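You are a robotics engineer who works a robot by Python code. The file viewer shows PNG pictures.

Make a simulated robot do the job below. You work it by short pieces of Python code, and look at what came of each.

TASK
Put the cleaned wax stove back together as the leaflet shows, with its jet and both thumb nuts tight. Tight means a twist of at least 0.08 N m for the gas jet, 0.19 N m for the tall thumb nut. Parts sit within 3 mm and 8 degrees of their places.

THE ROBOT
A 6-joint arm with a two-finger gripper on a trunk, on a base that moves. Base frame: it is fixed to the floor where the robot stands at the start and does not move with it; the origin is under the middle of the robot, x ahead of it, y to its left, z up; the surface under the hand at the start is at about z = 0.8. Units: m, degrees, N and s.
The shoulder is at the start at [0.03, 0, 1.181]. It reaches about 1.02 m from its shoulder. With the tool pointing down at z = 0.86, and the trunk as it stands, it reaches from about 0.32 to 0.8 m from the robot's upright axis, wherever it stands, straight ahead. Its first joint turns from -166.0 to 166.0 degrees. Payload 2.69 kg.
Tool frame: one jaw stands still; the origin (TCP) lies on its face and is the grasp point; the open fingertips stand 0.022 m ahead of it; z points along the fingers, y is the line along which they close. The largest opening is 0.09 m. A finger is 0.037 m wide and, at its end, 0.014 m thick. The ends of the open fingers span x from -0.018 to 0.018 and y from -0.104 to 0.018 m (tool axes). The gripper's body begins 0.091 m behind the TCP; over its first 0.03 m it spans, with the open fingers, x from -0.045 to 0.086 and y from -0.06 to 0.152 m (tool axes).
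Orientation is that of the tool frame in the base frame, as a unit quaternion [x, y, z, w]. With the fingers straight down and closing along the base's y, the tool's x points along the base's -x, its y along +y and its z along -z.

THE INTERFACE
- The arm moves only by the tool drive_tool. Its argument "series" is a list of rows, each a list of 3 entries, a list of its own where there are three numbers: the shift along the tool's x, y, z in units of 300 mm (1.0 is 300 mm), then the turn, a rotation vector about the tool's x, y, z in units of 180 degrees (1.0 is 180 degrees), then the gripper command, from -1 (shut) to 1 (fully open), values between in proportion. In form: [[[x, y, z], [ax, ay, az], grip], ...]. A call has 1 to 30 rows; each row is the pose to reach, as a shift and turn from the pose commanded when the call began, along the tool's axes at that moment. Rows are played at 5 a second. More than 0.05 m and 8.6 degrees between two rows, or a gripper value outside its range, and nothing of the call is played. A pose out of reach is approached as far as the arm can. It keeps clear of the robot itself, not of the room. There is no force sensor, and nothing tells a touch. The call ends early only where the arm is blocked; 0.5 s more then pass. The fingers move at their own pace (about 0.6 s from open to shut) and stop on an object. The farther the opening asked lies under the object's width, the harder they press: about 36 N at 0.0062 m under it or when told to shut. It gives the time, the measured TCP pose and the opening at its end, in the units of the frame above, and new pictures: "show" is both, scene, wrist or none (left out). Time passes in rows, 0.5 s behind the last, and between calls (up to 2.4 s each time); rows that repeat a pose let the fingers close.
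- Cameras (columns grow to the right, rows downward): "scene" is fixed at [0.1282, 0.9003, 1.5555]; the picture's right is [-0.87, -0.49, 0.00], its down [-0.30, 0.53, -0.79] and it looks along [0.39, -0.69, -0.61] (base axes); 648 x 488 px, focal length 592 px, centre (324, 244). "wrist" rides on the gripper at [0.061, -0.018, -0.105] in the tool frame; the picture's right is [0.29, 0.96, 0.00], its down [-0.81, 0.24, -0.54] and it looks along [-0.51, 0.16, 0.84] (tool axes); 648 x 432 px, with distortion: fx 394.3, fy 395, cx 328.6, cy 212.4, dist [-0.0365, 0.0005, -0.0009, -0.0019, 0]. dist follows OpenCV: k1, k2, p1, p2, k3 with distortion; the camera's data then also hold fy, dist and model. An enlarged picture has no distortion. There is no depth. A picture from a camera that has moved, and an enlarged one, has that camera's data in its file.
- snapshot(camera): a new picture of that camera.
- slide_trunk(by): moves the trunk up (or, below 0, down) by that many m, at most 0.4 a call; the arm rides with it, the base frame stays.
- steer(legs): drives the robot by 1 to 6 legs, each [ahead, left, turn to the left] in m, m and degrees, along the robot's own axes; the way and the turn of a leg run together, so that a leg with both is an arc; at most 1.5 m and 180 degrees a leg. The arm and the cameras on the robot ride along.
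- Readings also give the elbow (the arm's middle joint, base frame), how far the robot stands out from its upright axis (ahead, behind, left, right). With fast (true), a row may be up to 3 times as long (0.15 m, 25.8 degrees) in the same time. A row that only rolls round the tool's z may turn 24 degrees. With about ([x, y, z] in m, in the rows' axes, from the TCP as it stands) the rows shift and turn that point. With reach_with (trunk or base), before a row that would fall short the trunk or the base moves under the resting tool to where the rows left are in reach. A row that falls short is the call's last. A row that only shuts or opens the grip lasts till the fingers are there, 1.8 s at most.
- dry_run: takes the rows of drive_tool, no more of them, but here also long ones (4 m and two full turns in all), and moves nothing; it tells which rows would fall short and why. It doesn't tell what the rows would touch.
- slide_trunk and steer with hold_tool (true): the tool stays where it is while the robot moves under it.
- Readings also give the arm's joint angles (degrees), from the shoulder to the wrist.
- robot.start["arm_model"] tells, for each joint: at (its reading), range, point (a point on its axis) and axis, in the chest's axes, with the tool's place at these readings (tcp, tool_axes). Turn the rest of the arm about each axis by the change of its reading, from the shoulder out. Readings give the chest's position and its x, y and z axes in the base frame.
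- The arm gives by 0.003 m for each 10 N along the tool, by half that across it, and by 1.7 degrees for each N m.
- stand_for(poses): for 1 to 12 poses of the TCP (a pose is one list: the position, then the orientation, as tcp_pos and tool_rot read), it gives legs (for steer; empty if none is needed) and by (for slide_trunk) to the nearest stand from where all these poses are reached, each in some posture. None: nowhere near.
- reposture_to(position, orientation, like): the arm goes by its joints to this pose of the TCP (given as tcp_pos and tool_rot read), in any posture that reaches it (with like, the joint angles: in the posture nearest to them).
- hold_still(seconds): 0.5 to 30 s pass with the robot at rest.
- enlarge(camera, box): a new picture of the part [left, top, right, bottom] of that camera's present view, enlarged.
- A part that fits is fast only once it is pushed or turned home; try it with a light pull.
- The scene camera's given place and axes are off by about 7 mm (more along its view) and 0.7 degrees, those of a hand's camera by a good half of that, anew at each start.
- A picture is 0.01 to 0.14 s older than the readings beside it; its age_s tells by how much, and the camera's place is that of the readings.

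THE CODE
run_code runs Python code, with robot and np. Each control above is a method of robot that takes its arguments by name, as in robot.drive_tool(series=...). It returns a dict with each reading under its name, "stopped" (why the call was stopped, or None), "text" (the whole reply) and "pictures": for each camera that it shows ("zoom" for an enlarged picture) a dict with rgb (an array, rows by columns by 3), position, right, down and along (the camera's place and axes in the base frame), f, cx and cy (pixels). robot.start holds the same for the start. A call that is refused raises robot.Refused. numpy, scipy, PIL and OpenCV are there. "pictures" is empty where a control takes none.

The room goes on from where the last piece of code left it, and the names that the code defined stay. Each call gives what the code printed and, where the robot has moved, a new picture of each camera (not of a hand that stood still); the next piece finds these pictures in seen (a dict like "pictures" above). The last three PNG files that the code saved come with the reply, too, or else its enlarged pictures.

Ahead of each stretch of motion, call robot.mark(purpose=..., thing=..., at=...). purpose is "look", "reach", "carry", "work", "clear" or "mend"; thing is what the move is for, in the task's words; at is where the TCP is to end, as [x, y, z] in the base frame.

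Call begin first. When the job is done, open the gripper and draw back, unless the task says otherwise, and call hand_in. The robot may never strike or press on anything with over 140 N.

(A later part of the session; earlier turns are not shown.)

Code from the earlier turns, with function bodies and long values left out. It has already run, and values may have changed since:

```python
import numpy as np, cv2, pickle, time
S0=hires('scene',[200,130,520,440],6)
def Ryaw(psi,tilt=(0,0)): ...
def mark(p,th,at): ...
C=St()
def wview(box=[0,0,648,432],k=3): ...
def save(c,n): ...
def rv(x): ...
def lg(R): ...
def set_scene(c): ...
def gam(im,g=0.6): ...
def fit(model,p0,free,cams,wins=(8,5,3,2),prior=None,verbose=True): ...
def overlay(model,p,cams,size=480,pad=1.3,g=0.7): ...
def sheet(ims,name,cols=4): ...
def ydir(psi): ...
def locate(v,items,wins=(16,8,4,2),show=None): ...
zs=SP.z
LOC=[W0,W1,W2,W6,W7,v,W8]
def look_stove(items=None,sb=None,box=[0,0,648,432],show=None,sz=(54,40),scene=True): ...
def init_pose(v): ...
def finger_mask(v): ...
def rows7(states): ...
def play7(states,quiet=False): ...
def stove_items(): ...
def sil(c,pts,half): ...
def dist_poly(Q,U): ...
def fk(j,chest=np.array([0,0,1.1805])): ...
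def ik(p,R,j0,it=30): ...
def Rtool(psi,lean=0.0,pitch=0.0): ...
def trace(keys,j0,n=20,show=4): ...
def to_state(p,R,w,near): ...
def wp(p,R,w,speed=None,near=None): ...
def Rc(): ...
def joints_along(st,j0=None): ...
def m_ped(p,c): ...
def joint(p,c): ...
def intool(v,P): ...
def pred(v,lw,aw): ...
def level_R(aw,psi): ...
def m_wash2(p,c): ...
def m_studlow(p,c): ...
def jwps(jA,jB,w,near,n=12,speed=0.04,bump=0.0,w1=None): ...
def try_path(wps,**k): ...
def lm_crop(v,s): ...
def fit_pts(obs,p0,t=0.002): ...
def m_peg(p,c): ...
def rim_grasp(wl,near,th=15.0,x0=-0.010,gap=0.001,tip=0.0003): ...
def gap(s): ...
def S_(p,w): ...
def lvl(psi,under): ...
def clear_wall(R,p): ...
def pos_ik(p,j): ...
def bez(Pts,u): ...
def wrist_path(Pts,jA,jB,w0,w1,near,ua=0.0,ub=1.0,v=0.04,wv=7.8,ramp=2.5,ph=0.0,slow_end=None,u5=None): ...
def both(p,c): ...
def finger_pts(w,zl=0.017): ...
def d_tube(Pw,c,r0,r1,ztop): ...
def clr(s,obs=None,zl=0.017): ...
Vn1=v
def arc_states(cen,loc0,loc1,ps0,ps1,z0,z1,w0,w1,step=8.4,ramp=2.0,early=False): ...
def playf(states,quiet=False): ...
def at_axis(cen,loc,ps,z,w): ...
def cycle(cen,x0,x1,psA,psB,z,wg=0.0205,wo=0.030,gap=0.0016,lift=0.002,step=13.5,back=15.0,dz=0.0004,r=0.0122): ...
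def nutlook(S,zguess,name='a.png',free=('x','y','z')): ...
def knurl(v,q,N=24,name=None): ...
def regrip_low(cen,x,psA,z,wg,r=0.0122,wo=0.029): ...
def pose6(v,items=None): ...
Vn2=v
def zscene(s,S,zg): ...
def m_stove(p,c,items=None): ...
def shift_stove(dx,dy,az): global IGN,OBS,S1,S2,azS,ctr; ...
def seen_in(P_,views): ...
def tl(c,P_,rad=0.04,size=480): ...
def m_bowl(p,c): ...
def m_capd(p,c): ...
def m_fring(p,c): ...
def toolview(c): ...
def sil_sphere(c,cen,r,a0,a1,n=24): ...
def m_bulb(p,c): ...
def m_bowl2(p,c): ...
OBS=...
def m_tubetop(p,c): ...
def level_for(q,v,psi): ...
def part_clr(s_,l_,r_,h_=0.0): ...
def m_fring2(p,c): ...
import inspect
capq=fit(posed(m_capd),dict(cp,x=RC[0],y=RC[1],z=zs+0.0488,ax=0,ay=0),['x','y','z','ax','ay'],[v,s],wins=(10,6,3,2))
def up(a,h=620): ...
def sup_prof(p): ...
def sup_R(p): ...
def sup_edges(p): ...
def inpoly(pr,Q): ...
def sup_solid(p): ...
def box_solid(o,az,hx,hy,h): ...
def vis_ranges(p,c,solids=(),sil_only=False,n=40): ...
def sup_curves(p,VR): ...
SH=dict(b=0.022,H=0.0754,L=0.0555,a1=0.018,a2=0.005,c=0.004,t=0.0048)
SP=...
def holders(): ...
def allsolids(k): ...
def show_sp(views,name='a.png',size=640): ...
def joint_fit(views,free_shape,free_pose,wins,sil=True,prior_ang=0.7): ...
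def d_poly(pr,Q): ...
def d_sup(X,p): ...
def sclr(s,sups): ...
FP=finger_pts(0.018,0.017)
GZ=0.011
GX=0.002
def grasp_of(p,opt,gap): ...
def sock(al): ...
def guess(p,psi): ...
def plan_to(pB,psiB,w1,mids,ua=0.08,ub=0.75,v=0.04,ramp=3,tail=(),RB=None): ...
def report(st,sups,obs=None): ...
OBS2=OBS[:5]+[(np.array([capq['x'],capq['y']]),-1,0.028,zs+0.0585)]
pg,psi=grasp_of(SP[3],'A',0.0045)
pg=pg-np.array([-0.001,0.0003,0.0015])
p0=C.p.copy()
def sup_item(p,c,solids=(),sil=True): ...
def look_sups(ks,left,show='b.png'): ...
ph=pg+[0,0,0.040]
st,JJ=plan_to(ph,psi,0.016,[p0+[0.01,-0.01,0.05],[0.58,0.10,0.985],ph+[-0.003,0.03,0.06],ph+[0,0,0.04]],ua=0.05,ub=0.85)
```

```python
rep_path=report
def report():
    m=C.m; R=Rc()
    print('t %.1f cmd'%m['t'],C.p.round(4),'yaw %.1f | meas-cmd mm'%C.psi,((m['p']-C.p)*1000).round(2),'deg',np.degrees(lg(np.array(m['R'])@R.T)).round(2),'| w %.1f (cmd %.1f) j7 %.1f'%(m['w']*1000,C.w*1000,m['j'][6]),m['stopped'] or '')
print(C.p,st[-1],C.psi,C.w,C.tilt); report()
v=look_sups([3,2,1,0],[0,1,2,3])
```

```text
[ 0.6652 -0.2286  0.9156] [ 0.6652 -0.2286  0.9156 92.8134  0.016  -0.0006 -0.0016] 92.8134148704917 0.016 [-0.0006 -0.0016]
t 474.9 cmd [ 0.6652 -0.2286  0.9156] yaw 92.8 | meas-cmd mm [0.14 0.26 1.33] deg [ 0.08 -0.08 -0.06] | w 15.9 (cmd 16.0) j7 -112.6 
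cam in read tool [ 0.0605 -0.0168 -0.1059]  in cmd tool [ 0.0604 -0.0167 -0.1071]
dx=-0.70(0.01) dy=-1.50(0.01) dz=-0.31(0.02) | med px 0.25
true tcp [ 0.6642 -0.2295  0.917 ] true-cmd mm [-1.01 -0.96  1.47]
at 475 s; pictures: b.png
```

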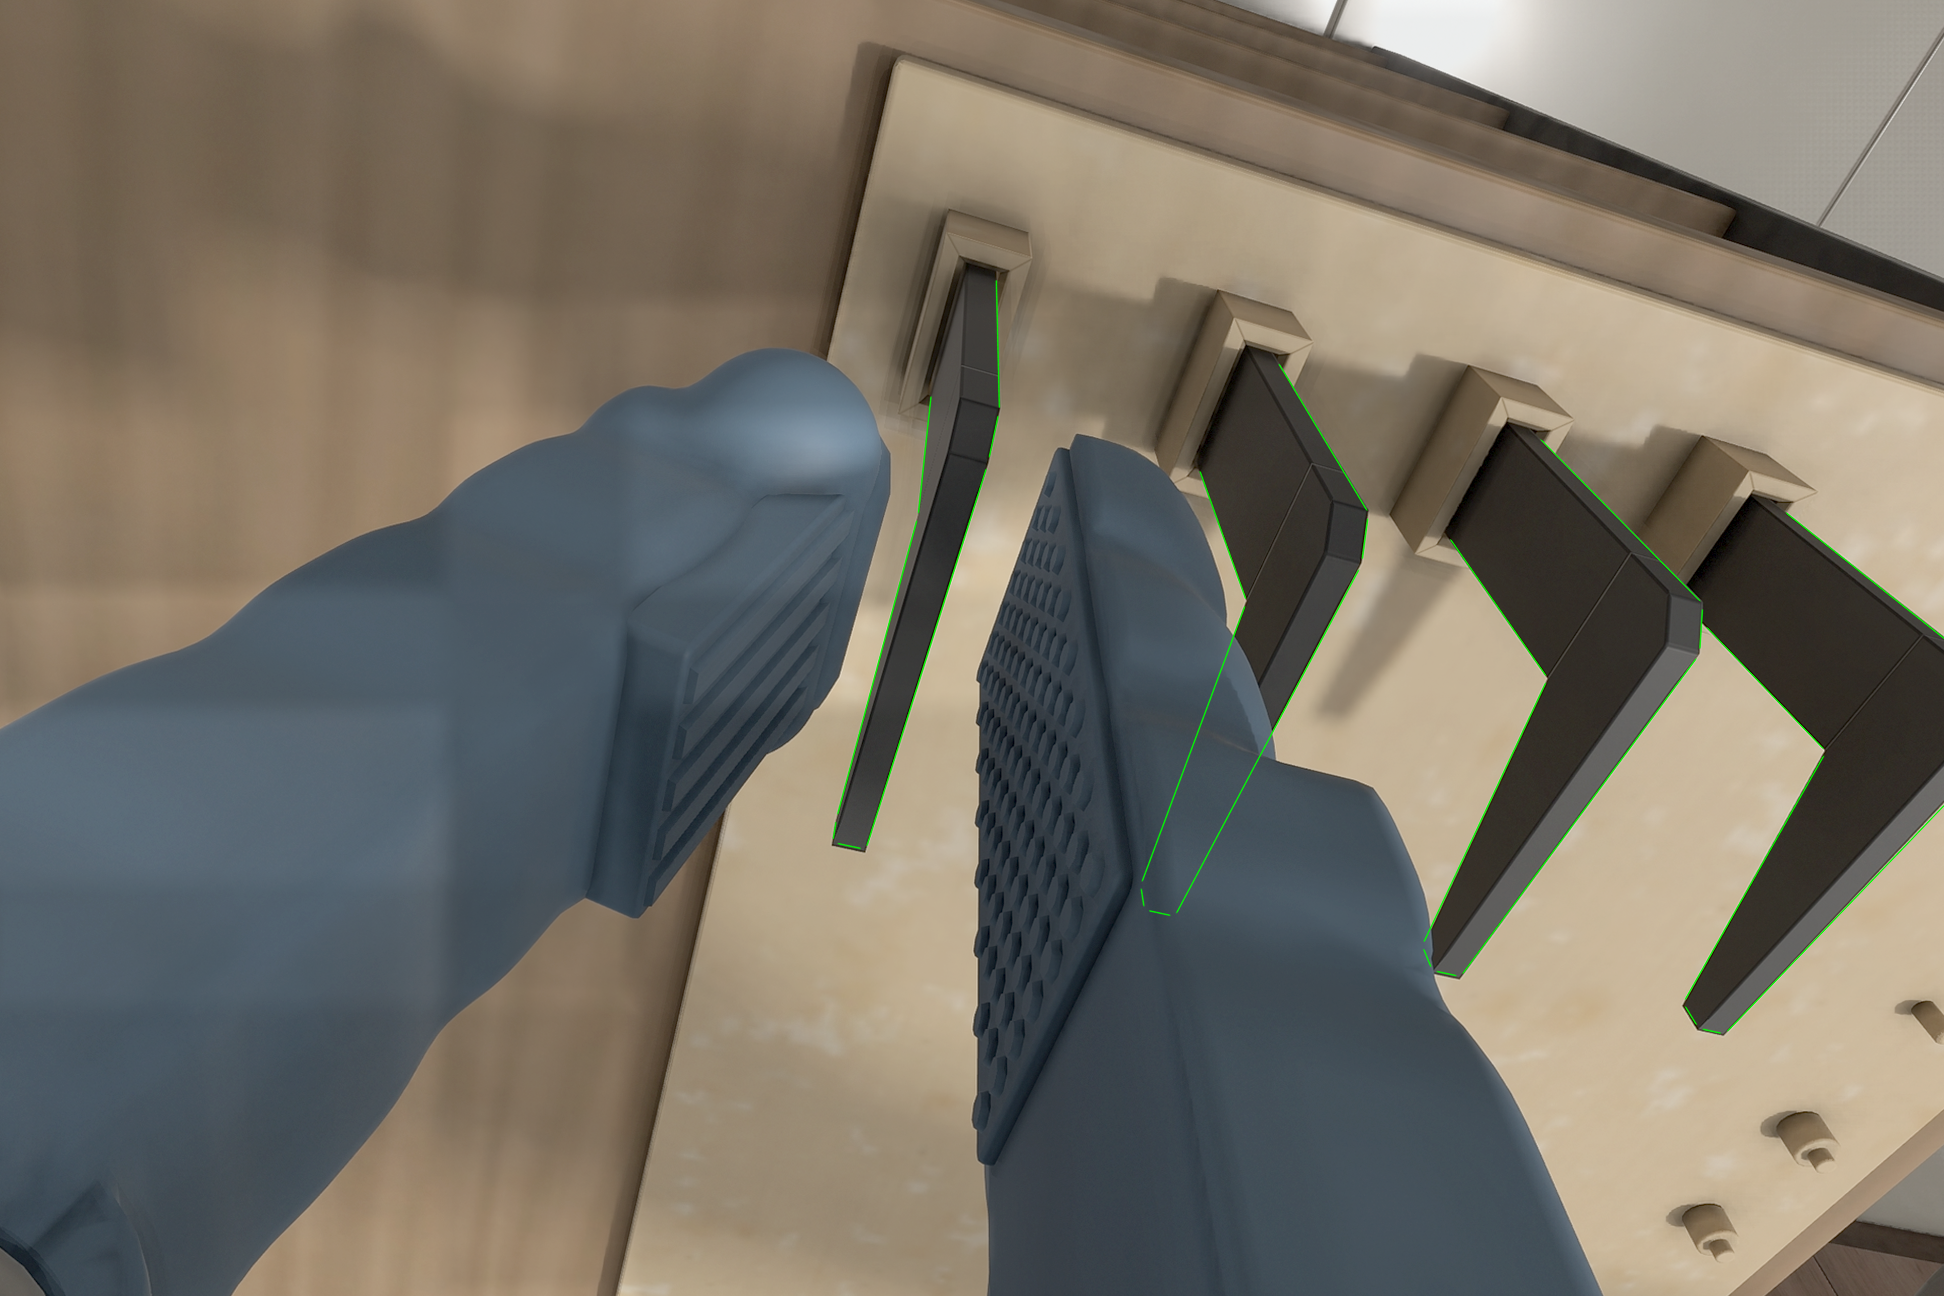

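```python
Vs3=v
joint_fit([(Vs3,[0,1,2,3]),(Vn1,[0]),(Vn2,[3]),(S0,[0,1,2,3])],['b','H','L','t','c'],['x','y','az'],(4,3,2))
def take(k,opt,gap=0.0003):
    pg,psi=grasp_of(SP[k],opt,gap); psi=C.psi+(psi-C.psi+180)%360-180; pg=pg-C.err; y=ydir(psi); p0=C.p.copy(); w0=C.w
    mark('reach','pot support',pg)
    S=lambda p,w: np.r_[p,psi,w,0,0]
    h=p0[2]-pg[2]; off=lambda f,g: pg+np.array([0,0,h*f])+y*g
    rows=[S(0.5*(p0+off(1,0.003))-[0,0,h*0.14],w0),S(off(0.55,0.0028),w0),S(off(0.24,0.0022),0.015),S(off(0.05,0.001),0.012),S(pg,0.008),S(pg,0.0)]
    play7(rows)
take(3,'A')
v=wview([0,0,648,432]); init_pose(v); v.occ=finger_mask(v)
save(gam(v.img),'b.png')
```

```text
b=21.86(0.02) H=75.61(0.01) L=57.42(0.03) t=4.91(0.01) c=4.85(0.04) x0=527.33(0.02) y0=-236.70(0.01) az0=92.50(0.04) x1=575.63(0.02) y1=-234.50(0.02) az1=92.89(0.04) x2=623.60(0.02) y2=-232.19(0.03) az2=92.74(0.06) x3=671.60(0.01) y3=-229.88(0.01) az3=92.80(0.01) | med px 0.24
t 476.6 cmd [ 0.6694 -0.2271  0.8756] yaw 92.8 | meas-cmd mm [-0.66  0.28  1.12] deg [-0.16 -0.   -0.21] | w 5.1 (cmd 0.0) j7 -111.9 
cam in read tool [ 0.0613 -0.0179 -0.1069]  in cmd tool [ 0.0607 -0.017  -0.1082]
at 477 s; pictures: scene, wrist, b.png
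```

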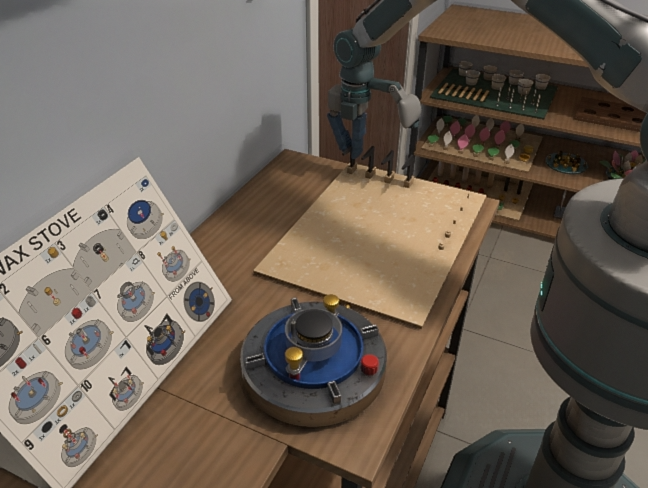

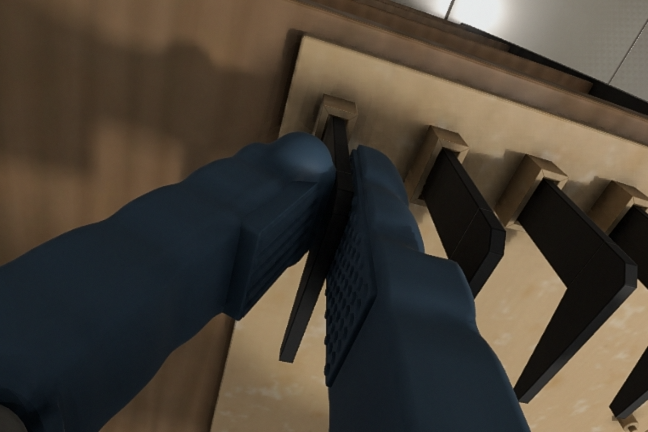

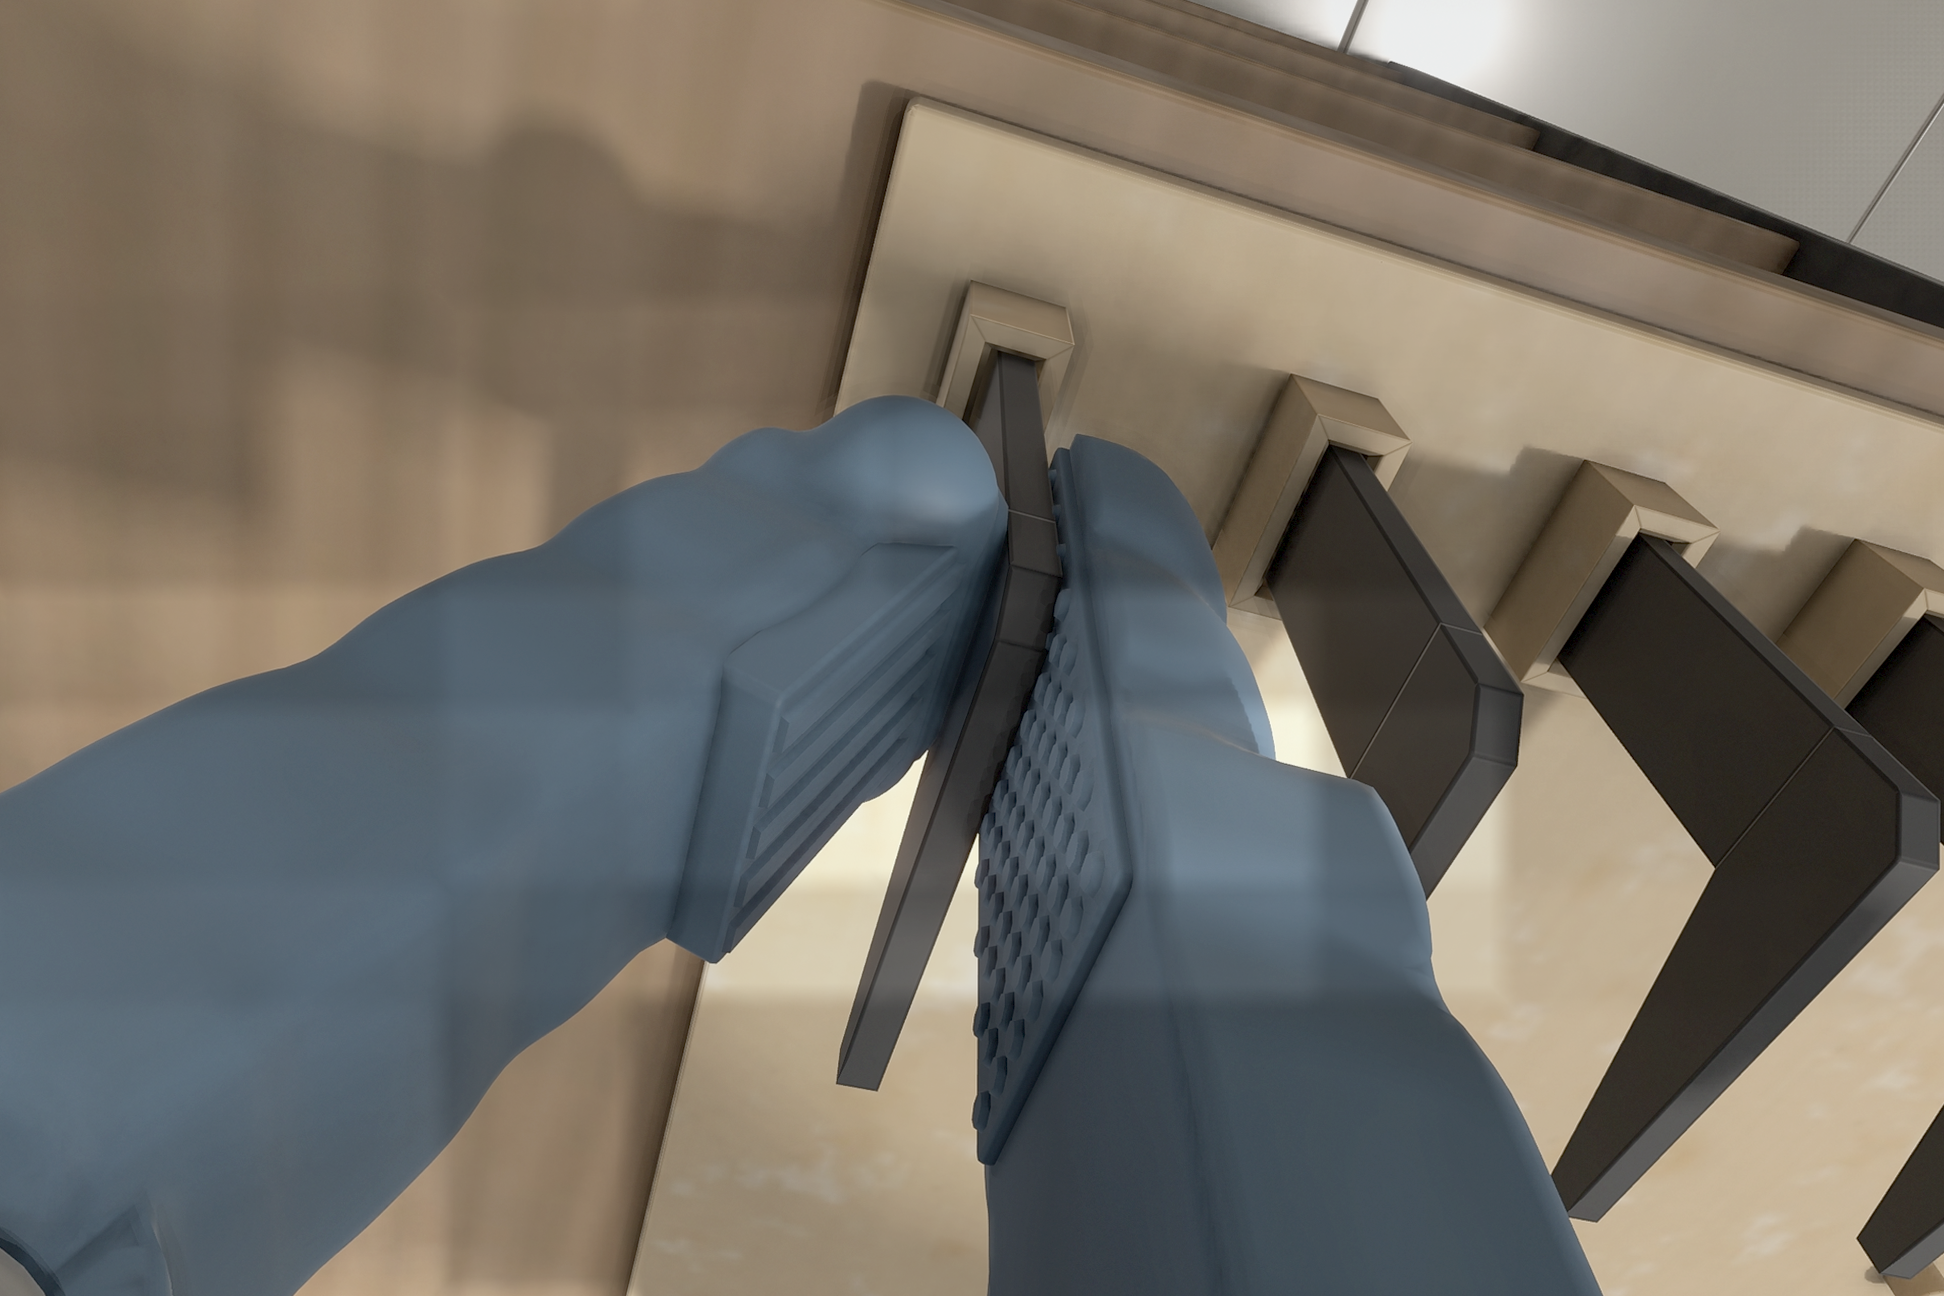

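```python
def held_sup(cams,q0,solids=(),free=('x','y','z','az','ax','ay'),wins=(8,5,3,2),name='a.png',pri=None,size=800):
    VRs={id(c.img):vis_ranges(q0,c,solids,sil_only=True) for c in cams}
    model=lambda p,c: sup_curves(p,VRs[id(c.img)])
    pr={k:(q0[k],1.0 if k[0]=='a' else 0.002) for k in free}; pr.update(pri or {})
    q=fit(model,dict(q0),list(free),cams,wins=wins,prior=pr)
    if name: sheet(overlay(model,q,cams,pad=1.25,size=size),name)
    return q
def to_tool(v,q): return v.T[1].T@(np.array([q['x'],q['y'],q['z']])-v.T[0]), v.T[1].T@sup_R(q)
def from_tool(T,G):
    o=T[0]+T[1]@G[0]; R=T[1]@G[1]; zc=R[:,2]; ax=np.cross([0,0,1.0],zc); r=ax/max(np.linalg.norm(ax),1e-12)*np.arcsin(np.linalg.norm(ax)); Rz_=rv(r).T@R
    return dict(SH,x=o[0],y=o[1],z=o[2],ax=np.degrees(r[0]),ay=np.degrees(r[1]),az=np.degrees(np.arctan2(Rz_[1,0],Rz_[0,0])))
def pG(G): print('foot in tool mm',(G[0]*1000).round(2),'axes x',G[1][:,0].round(4),'z',G[1][:,2].round(4))
items=[sup_item(SP[k],v,[sup_solid(SP[j]) for j in range(4) if j!=k]+holders()) for k in (0,1,2)]
locate(v,items,wins=(24,12,6,3,2)); C.err=v.T[0]-C.p
q=held_sup([v],SP[3],holders()); G=to_tool(v,q); pG(G)
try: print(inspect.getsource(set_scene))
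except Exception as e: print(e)
```

```text
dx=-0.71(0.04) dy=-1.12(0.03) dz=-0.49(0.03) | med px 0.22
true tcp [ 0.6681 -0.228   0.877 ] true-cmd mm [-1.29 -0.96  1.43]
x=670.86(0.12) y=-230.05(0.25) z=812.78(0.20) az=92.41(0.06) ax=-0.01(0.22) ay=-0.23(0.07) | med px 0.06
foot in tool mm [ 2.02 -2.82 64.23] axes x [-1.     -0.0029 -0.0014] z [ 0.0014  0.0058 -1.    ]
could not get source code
at 477 s; pictures: a.png
```

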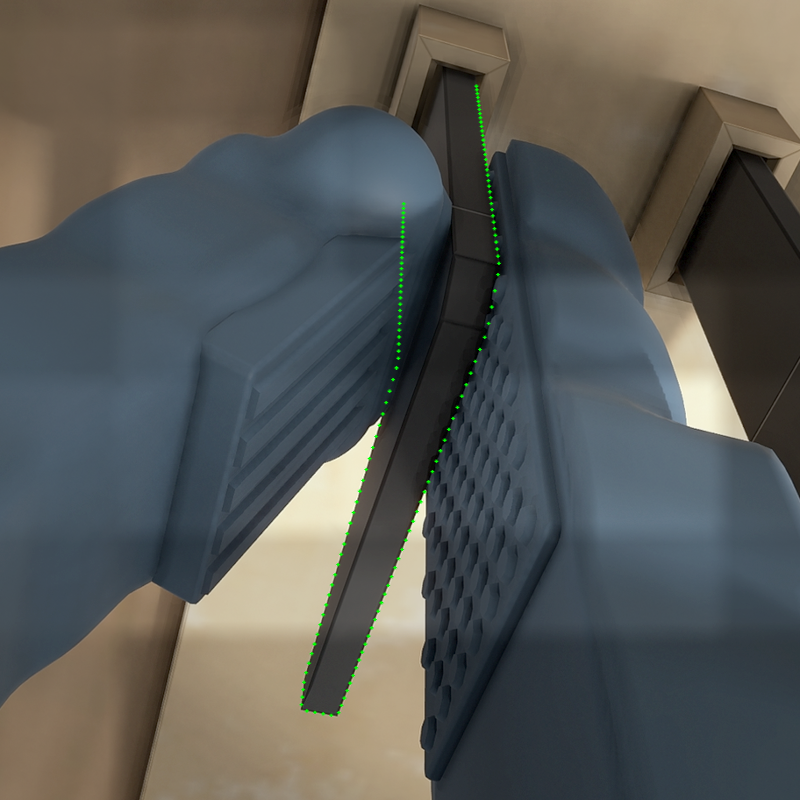

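```python
def sup_pts(n=8):
    E=sup_edges(SH); return np.vstack([a+np.outer(np.linspace(0,1,n),b-a) for a,b,_,_ in E])
def held_clr(s,G,sups,obs):
    R=Ryaw(s[3],s[5:7]); X=s[:3]+(G[0]+sup_pts()@G[1].T)@R.T
    a=min([d_sup(X,p) for p in sups]+[1])*1000; b=min(d_tube(X,*o) for o in obs)*1000
    return round(a,1),round(b,1),round((X[:,2].min())*1000,1)
def tool_for(G,P):
    R=sup_R(P)@G[1].T; return np.array([P['x'],P['y'],P['z']])-R@G[0],R
def plan_carry(G,al,hov,left,placed,midf,err=np.array([-0.0008,-0.0006,0.0014]),ub=0.85,ua=0.12,v=0.04):
    pB,RB=tool_for(G,sock(al)); pB=pB+[0,0,0.0157+hov]-err
    psiB=np.degrees(np.arctan2(-RB[1,0],-RB[0,0])); psiB=C.psi+(psiB-C.psi+180)%360-180
    lift=[C.p+[0,0,0.003],C.p+[0,0,0.010],C.p+[0,0,0.020]]; pS=lift[-1]
    jA,e=ik(pS,Rc(),np.array(C.m['j'],float)); jB,e=ik(pB,RB,guess(pB,psiB)); assert e<1e-3
    st,JJ=wrist_path(np.array([pS]+midf(pS,pB)+[pB]),jA,jB,C.w,C.w,C.psi,ua=ua,ub=ub,v=v,ramp=3,ph=0.0)
    st=np.vstack([[S_(p,C.w) for p in lift],st])
    for s_ in st: print(s_.round(4),'held',held_clr(s_,G,left+placed,OBS2),'fingers',sclr(s_,left+placed) if left+placed else '',np.round(clr(s_,OBS2),0))
    print(jA.round(0),jB.round(0),robot.dry_run(series=rows7(st[:30]))['text'][:200]); return st
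st=plan_carry(G,318,0.004,SP[:3],[],lambda a,b:[a+[0,0,0.05],a+[-0.004,0.12,0.07],b+[0.04,-0.15,0.04],b+[0,0,0.035]])
```

```text
[ 0.6694 -0.2271  0.8786 92.8025  0.      0.      0.    ] held (np.float64(43.4), np.float64(486.4), np.float64(814.3)) fingers [np.float64(22.1), np.float64(43.5)] [513. 518.]
[ 0.6694 -0.2271  0.8856 92.8025  0.      0.      0.    ] held (np.float64(43.5), np.float64(486.4), np.float64(821.3)) fingers [np.float64(23.5), np.float64(43.5)] [513. 518.]
[ 0.6694 -0.2271  0.8956 92.8025  0.      0.      0.    ] held (np.float64(43.5), np.float64(486.4), np.float64(831.3)) fingers [np.float64(24.7), np.float64(43.5)] [513. 518.]
[ 0.6693 -0.2254  0.9045 92.9343  0.     -0.1107 -0.3123] held (np.float64(43.7), np.float64(484.8), np.float64(840.2)) fingers [np.float64(26.2), np.float64(44.3)] [511. 517.]
[ 0.6675 -0.211   0.9208 94.0364  0.     -0.1615 -0.4758] held (np.float64(42.7), np.float64(471.3), np.float64(856.6)) fingers [np.float64(31.7), np.float64(48.7)] [499. 503.]
[ 0.6617 -0.1795  0.935  96.1873  0.     -0.1341 -0.4108] held (np.float64(38.3), np.float64(440.7), np.float64(870.8)) fingers [np.float64(37.4), np.float64(52.4)] [469. 472.]
[ 0.6531 -0.1425  0.9442 98.8088  0.     -0.0484 -0.0698] held (np.float64(37.6), np.float64(404.1), np.float64(879.9)) fingers [np.float64(43.6), np.float64(56.7)] [433. 435.]
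[  0.6432  -0.1052   0.9502 101.6044   0.       0.0091   0.3275] held (np.float64(61.2), np.float64(366.8), np.float64(885.9)) fingers [np.float64(65.8), np.float64(74.2)] [396. 398.]
[  0.6326  -0.0678   0.9544 104.5657   0.       0.0162   0.689 ] held (np.float64(95.3), np.float64(329.4), np.float64(890.1)) fingers [np.float64(97.8), np.float64(103.2)] [359. 360.]
[  0.6213  -0.0305   0.9574 107.6901   0.      -0.0255   0.9685] held (np.float64(132.1), np.float64(292.0), np.float64(893.1)) fingers [np.float64(132.8), np.float64(136.9)] [321. 322.]
[  0.6096   0.0067   0.9595 110.9713   0.      -0.1029   1.1377] held (np.float64(169.8), np.float64(254.9), np.float64(895.1)) fingers [np.float64(168.9), np.float64(172.7)] [284. 284.]
[  0.5976   0.0439   0.9608 114.3969   0.      -0.1955   1.1793] held (np.float64(207.8), np.float64(218.2), np.float64(896.4)) fingers [np.float64(205.4), np.float64(209.5)] [246. 247.]
[  0.5854   0.081    0.9613 117.9477   0.      -0.2777   1.085 ] held (np.float64(246.2), np.float64(182.3), np.float64(896.9)) fingers [np.float64(241.6), np.float64(246.9)] [209. 209.]
[  0.5731   0.1181   0.961  121.5972   0.      -0.3216   0.8563] held (np.float64(284.1), np.float64(147.6), np.float64(896.6)) fingers [np.float64(277.3), np.float64(284.7)] [173. 172.]
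[  0.5607   0.1552   0.9598 125.312    0.      -0.3005   0.5064] held (np.float64(321.7), np.float64(115.0), np.float64(895.5)) fingers [np.float64(313.4), np.float64(321.4)] [136. 137.]
[  0.5484   0.1922   0.9574 129.0521   0.      -0.195    0.0657] held (np.float64(359.7), np.float64(86.3), np.float64(893.2)) fingers [np.float64(349.7), np.float64(358.5)] [102. 103.]
[  0.5363   0.2292   0.9531 132.7688   0.      -0.0085  -0.4012] held (np.float64(397.9), np.float64(65.1), np.float64(888.9)) fingers [np.float64(386.1), np.float64(395.7)] [69. 73.]
[  0.5264   0.2607   0.9459 135.9763   0.       0.0805  -0.5439] held (np.float64(430.6), np.float64(53.0), np.float64(881.6)) fingers [np.float64(416.7), np.float64(427.3)] [45. 54.]
[  0.5212   0.2781   0.9361 137.7782   0.      -0.0973  -0.2001] held (np.float64(448.4), np.float64(38.9), np.float64(871.8)) fingers [np.float64(432.6), np.float64(444.3)] [33. 38.]
[  0.5205   0.2809   0.929  138.0643   0.      -0.303    0.1623] held (np.float64(451.2), np.float64(31.6), np.float64(864.7)) fingers [np.float64(434.4), np.float64(446.6)] [30. 32.]
[  20.   61.    0.   70.    0.   49. -112.] [ -30.   45.    0.   99.   -0.   37. -108.] every row is in reach
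at 477 s; pictures: scene, wrist
```

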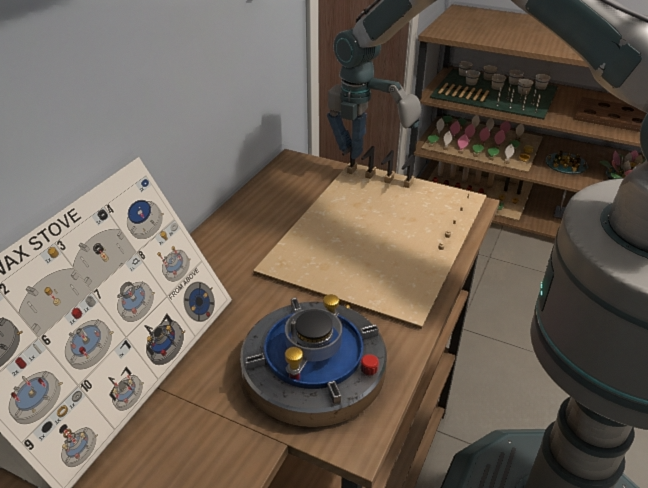

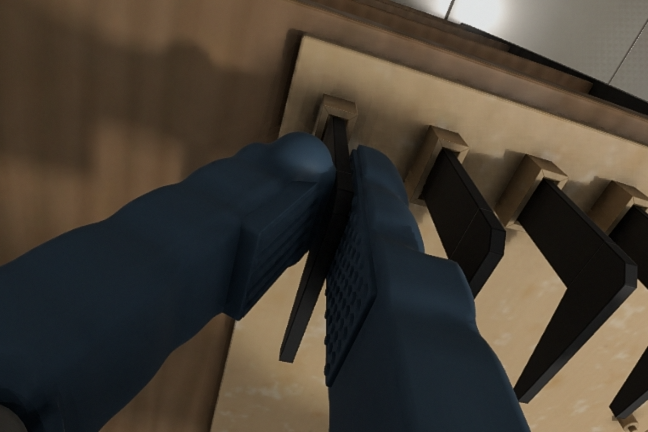

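```python
st[0][2]+=0.001; st[1][2]+=0.002; st[2][2]+=0.003; st[3][2]+=0.004; st[4][2]+=0.002
mark('carry','pot support',st[-1][:3]-[0,0,0.0197])
play7(st)
def look_sup(G,al,placed=(),show=None,name='a.png'):
    P=sock(al); v,s=look_stove(sb=np.array([P['x'],P['y'],zs+0.045])+sup_R(P)@[0.012,0,0],sz=(50,50),show=show)
    q0=from_tool(v.T,G); sol=[box_solid(np.array([P['x'],P['y'],zs]),P['az'],0.0139,0.0054,0.016)]+[sup_solid(p) for p in placed]
    q=held_sup([v,s],q0,sol,name=name); G2=to_tool(v,q); pG(G2)
    d=sup_R(P).T@np.array([q['x']-P['x'],q['y']-P['y'],q['z']-zs]); r=np.degrees(lg(sup_R(P).T@sup_R(q)))
    print('foot in socket frame mm (along, across, up)',(d*1000).round(2),'rot deg',r.round(2))
    return v,s,q,G2
v,s,q,G2=look_sup(G,318,show='b.png')
```

```text
t 481.6 cmd [0.5205 0.2809 0.929 ] yaw 138.1 | meas-cmd mm [0.04 1.35 0.72] deg [ 0.21  0.24 -0.01] | w 5.1 (cmd 0.0) j7 -108.0 
cam in read tool [ 0.0602 -0.0167 -0.1064]  in cmd tool [ 0.06   -0.0177 -0.1067]
dx=0.01(0.01) dy=-0.99(0.01) dz=-0.27(0.03) | med px 0.26
true tcp [0.5201 0.2807 0.9301] true-cmd mm [-0.32 -0.18  1.09]
x=523.51(0.05) y=281.06(0.05) z=865.90(0.06) az=137.72(0.04) ax=-0.06(0.06) ay=-0.26(0.06) | med px 0.25
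foot in tool mm [ 2.3  -2.81 64.16] axes x [-1.     -0.0025  0.005 ] z [-0.005   0.0063 -1.    ]
foot in socket frame mm (along, across, up) [-0.22 -0.74 19.46] rot deg [-0.13  0.23 -0.17]
at 482 s; pictures: scene, wrist, b.png, a.png
```

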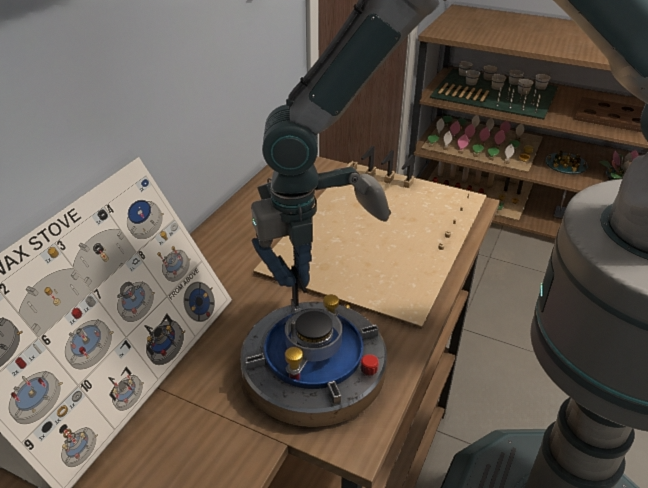

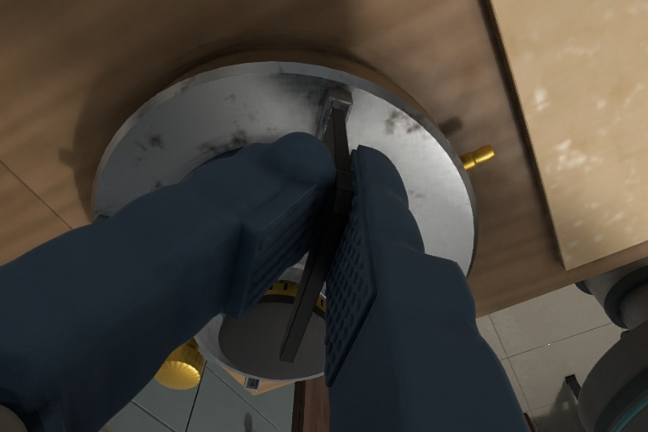

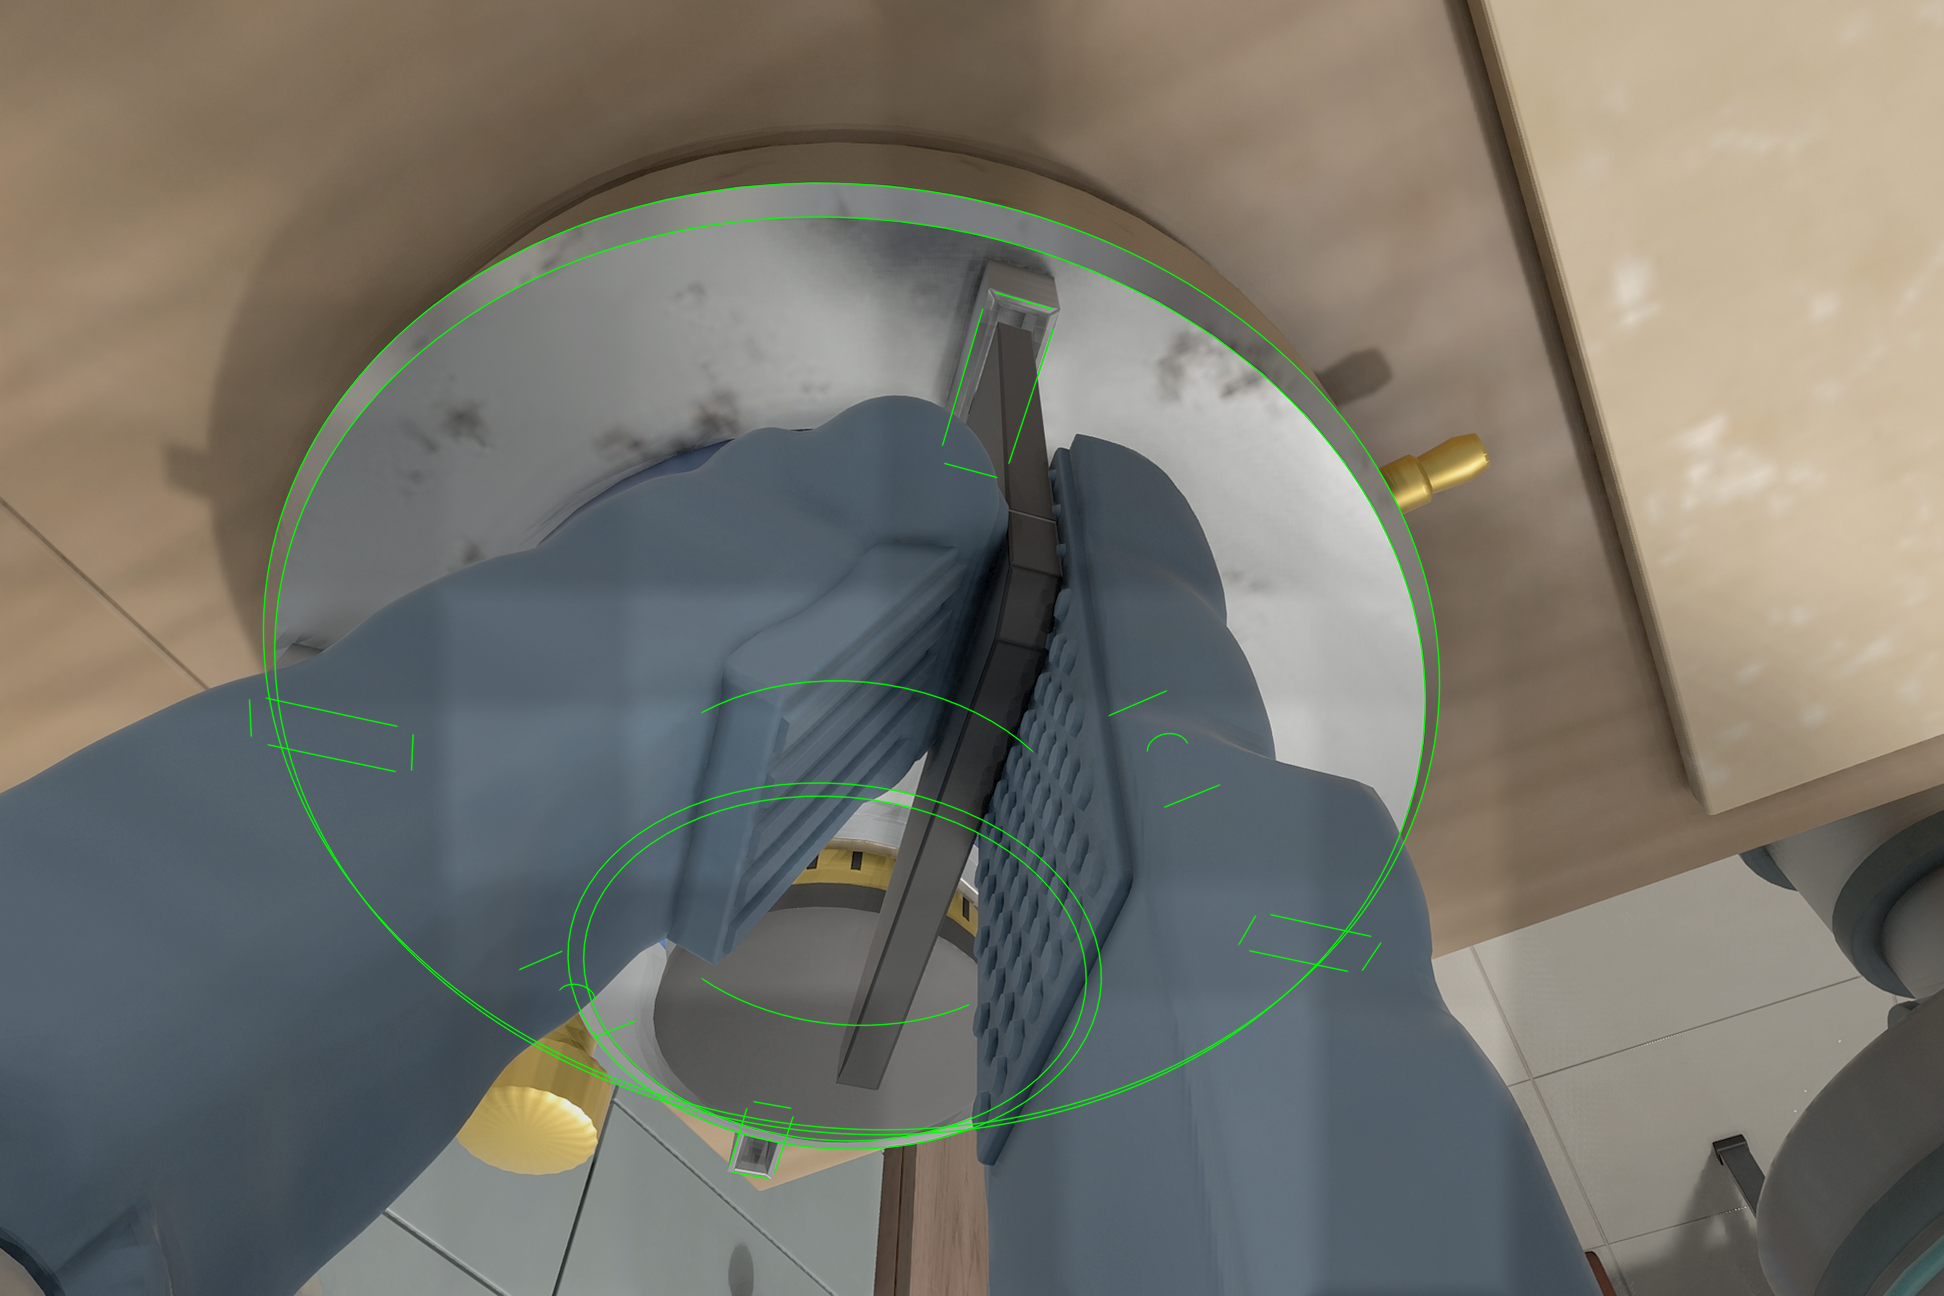

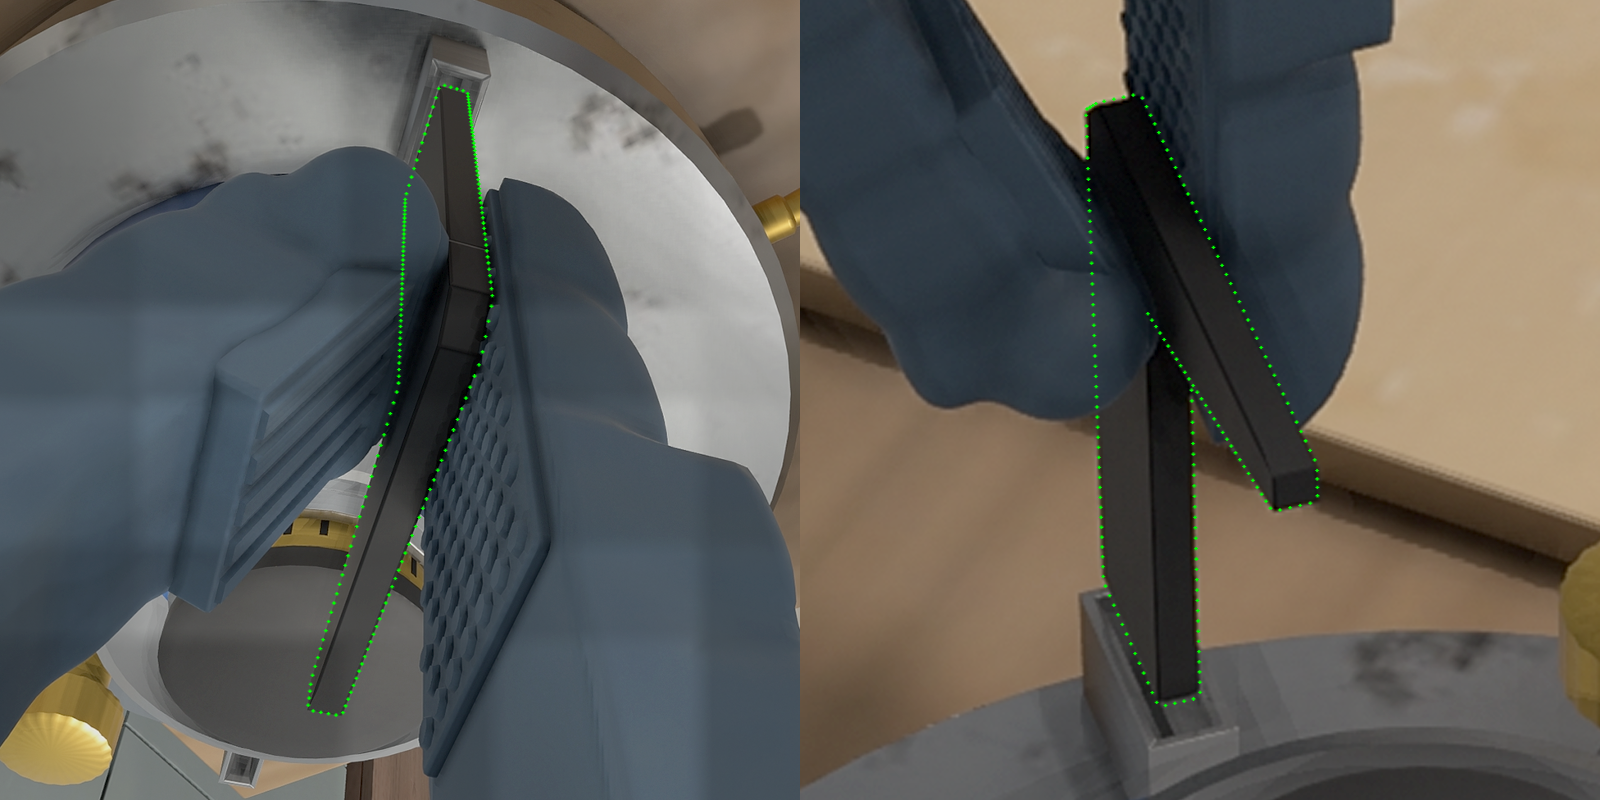

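```python
def feed(q,al,zs_list,w=None):
    P=sock(al); d=np.array([P['x']-q['x'],P['y']-q['y'],0]); p0=C.p.copy()
    return [S_(p0+d+[0,0,zs+z_-q['z']],C.w) for z_ in zs_list]
G=G2
play7(feed(q,318,[0.0178,0.0145,0.010]))
v,s,q,G2=look_sup(G,318)
```

```text
t 482.5 cmd [0.5198 0.2805 0.9195] yaw 138.1 | meas-cmd mm [-0.3   0.25  1.58] deg [ 0.2  -0.12 -0.01] | w 5.1 (cmd 0.0) j7 -108.0 
cam in read tool [ 0.0609 -0.0177 -0.1064]  in cmd tool [ 0.0606 -0.0172 -0.108 ]
dx=-0.08(0.01) dy=-0.89(0.01) dz=-0.67(0.03) | med px 0.39
true tcp [0.5194 0.2798 0.9209] true-cmd mm [-0.42 -0.65  1.38]
x=522.87(0.06) y=280.46(0.06) z=856.57(0.08) az=137.85(0.04) ax=0.17(0.08) ay=-0.41(0.07) | med px 0.23
foot in tool mm [ 2.25 -2.83 64.33] axes x [-1.     -0.0028  0.0048] z [-0.0048  0.0071 -1.    ]
foot in socket frame mm (along, across, up) [-0.15  0.14 10.13] rot deg [-0.4   0.19 -0.04]
at 483 s; pictures: scene, wrist, a.png
```

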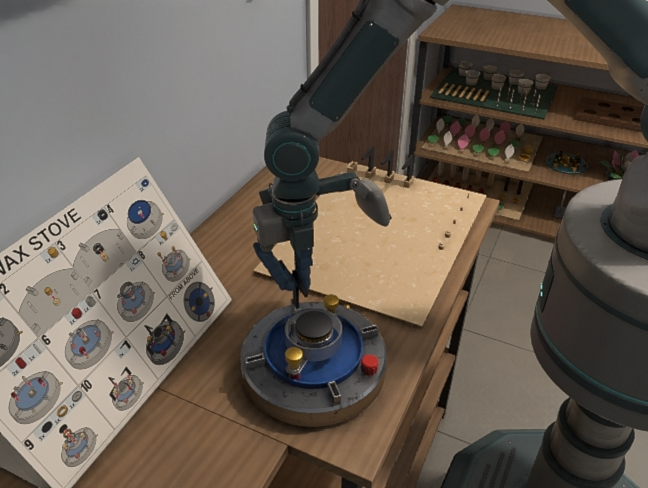

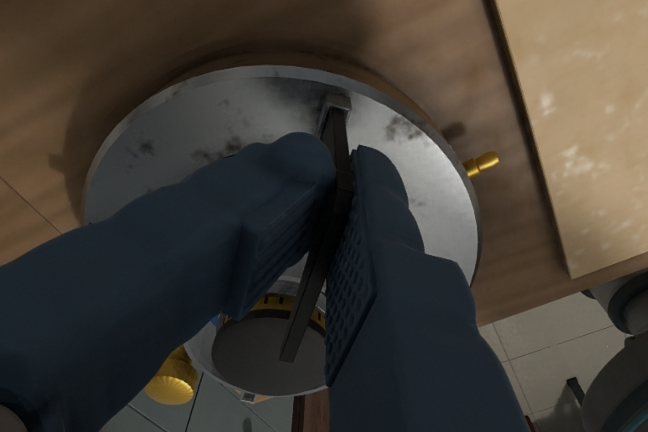

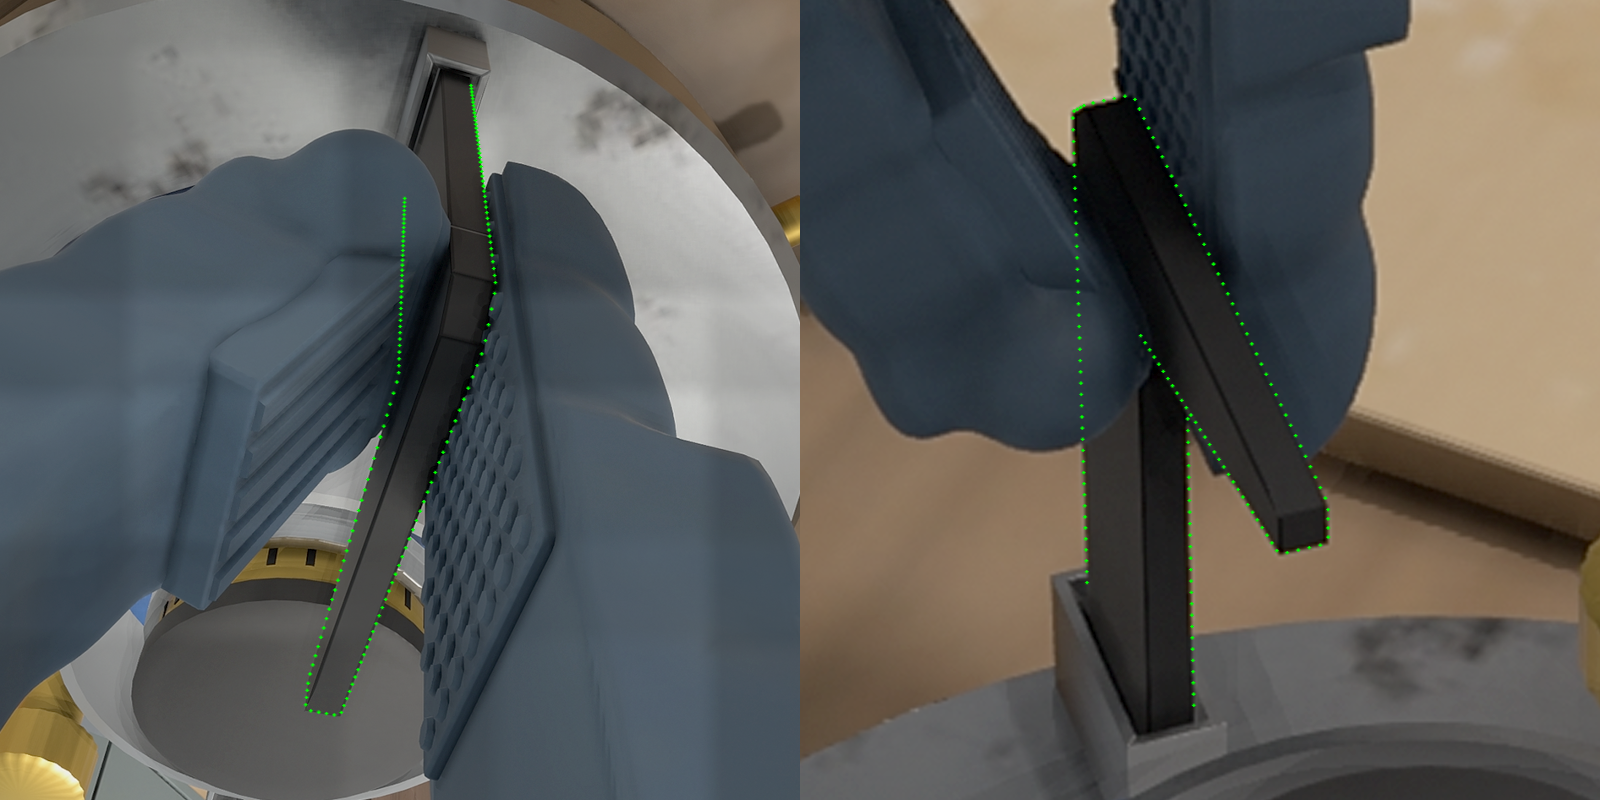

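```python
mark('work','pot support',C.p-[0,0,0.0135])
p0=C.p.copy(); dz=q['z']-zs
play7([S_(p0+[0,0,z_-dz],C.w) for z_ in (0.006,0.0015,-0.0015,-0.0035)])
v,s,q,G2=look_sup(G,318)
```

```text
t 483.5 cmd [0.5198 0.2805 0.9059] yaw 138.1 | meas-cmd mm [1.3  0.25 5.41] deg [ 0.15 -0.23 -0.01] | w 5.1 (cmd 0.0) j7 -107.9 
cam in read tool [ 0.06   -0.0164 -0.1052]  in cmd tool [ 0.0607 -0.017  -0.1107]
dx=-0.57(0.01) dy=-0.71(0.01) dz=-0.51(0.03) | med px 0.37
true tcp [0.5198 0.2799 0.9109] true-cmd mm [-0.03 -0.6   5.05]
x=523.06(0.08) y=280.42(0.07) z=846.58(0.08) az=137.75(0.04) ax=0.09(0.09) ay=-0.32(0.08) | med px 0.24
foot in tool mm [ 2.03 -2.73 64.35] axes x [-1.     -0.004   0.0027] z [-0.0027  0.0065 -1.    ]
foot in socket frame mm (along, across, up) [-0.31  0.04  0.15] rot deg [-0.29  0.18 -0.14]
at 484 s; pictures: scene, wrist, a.png
```

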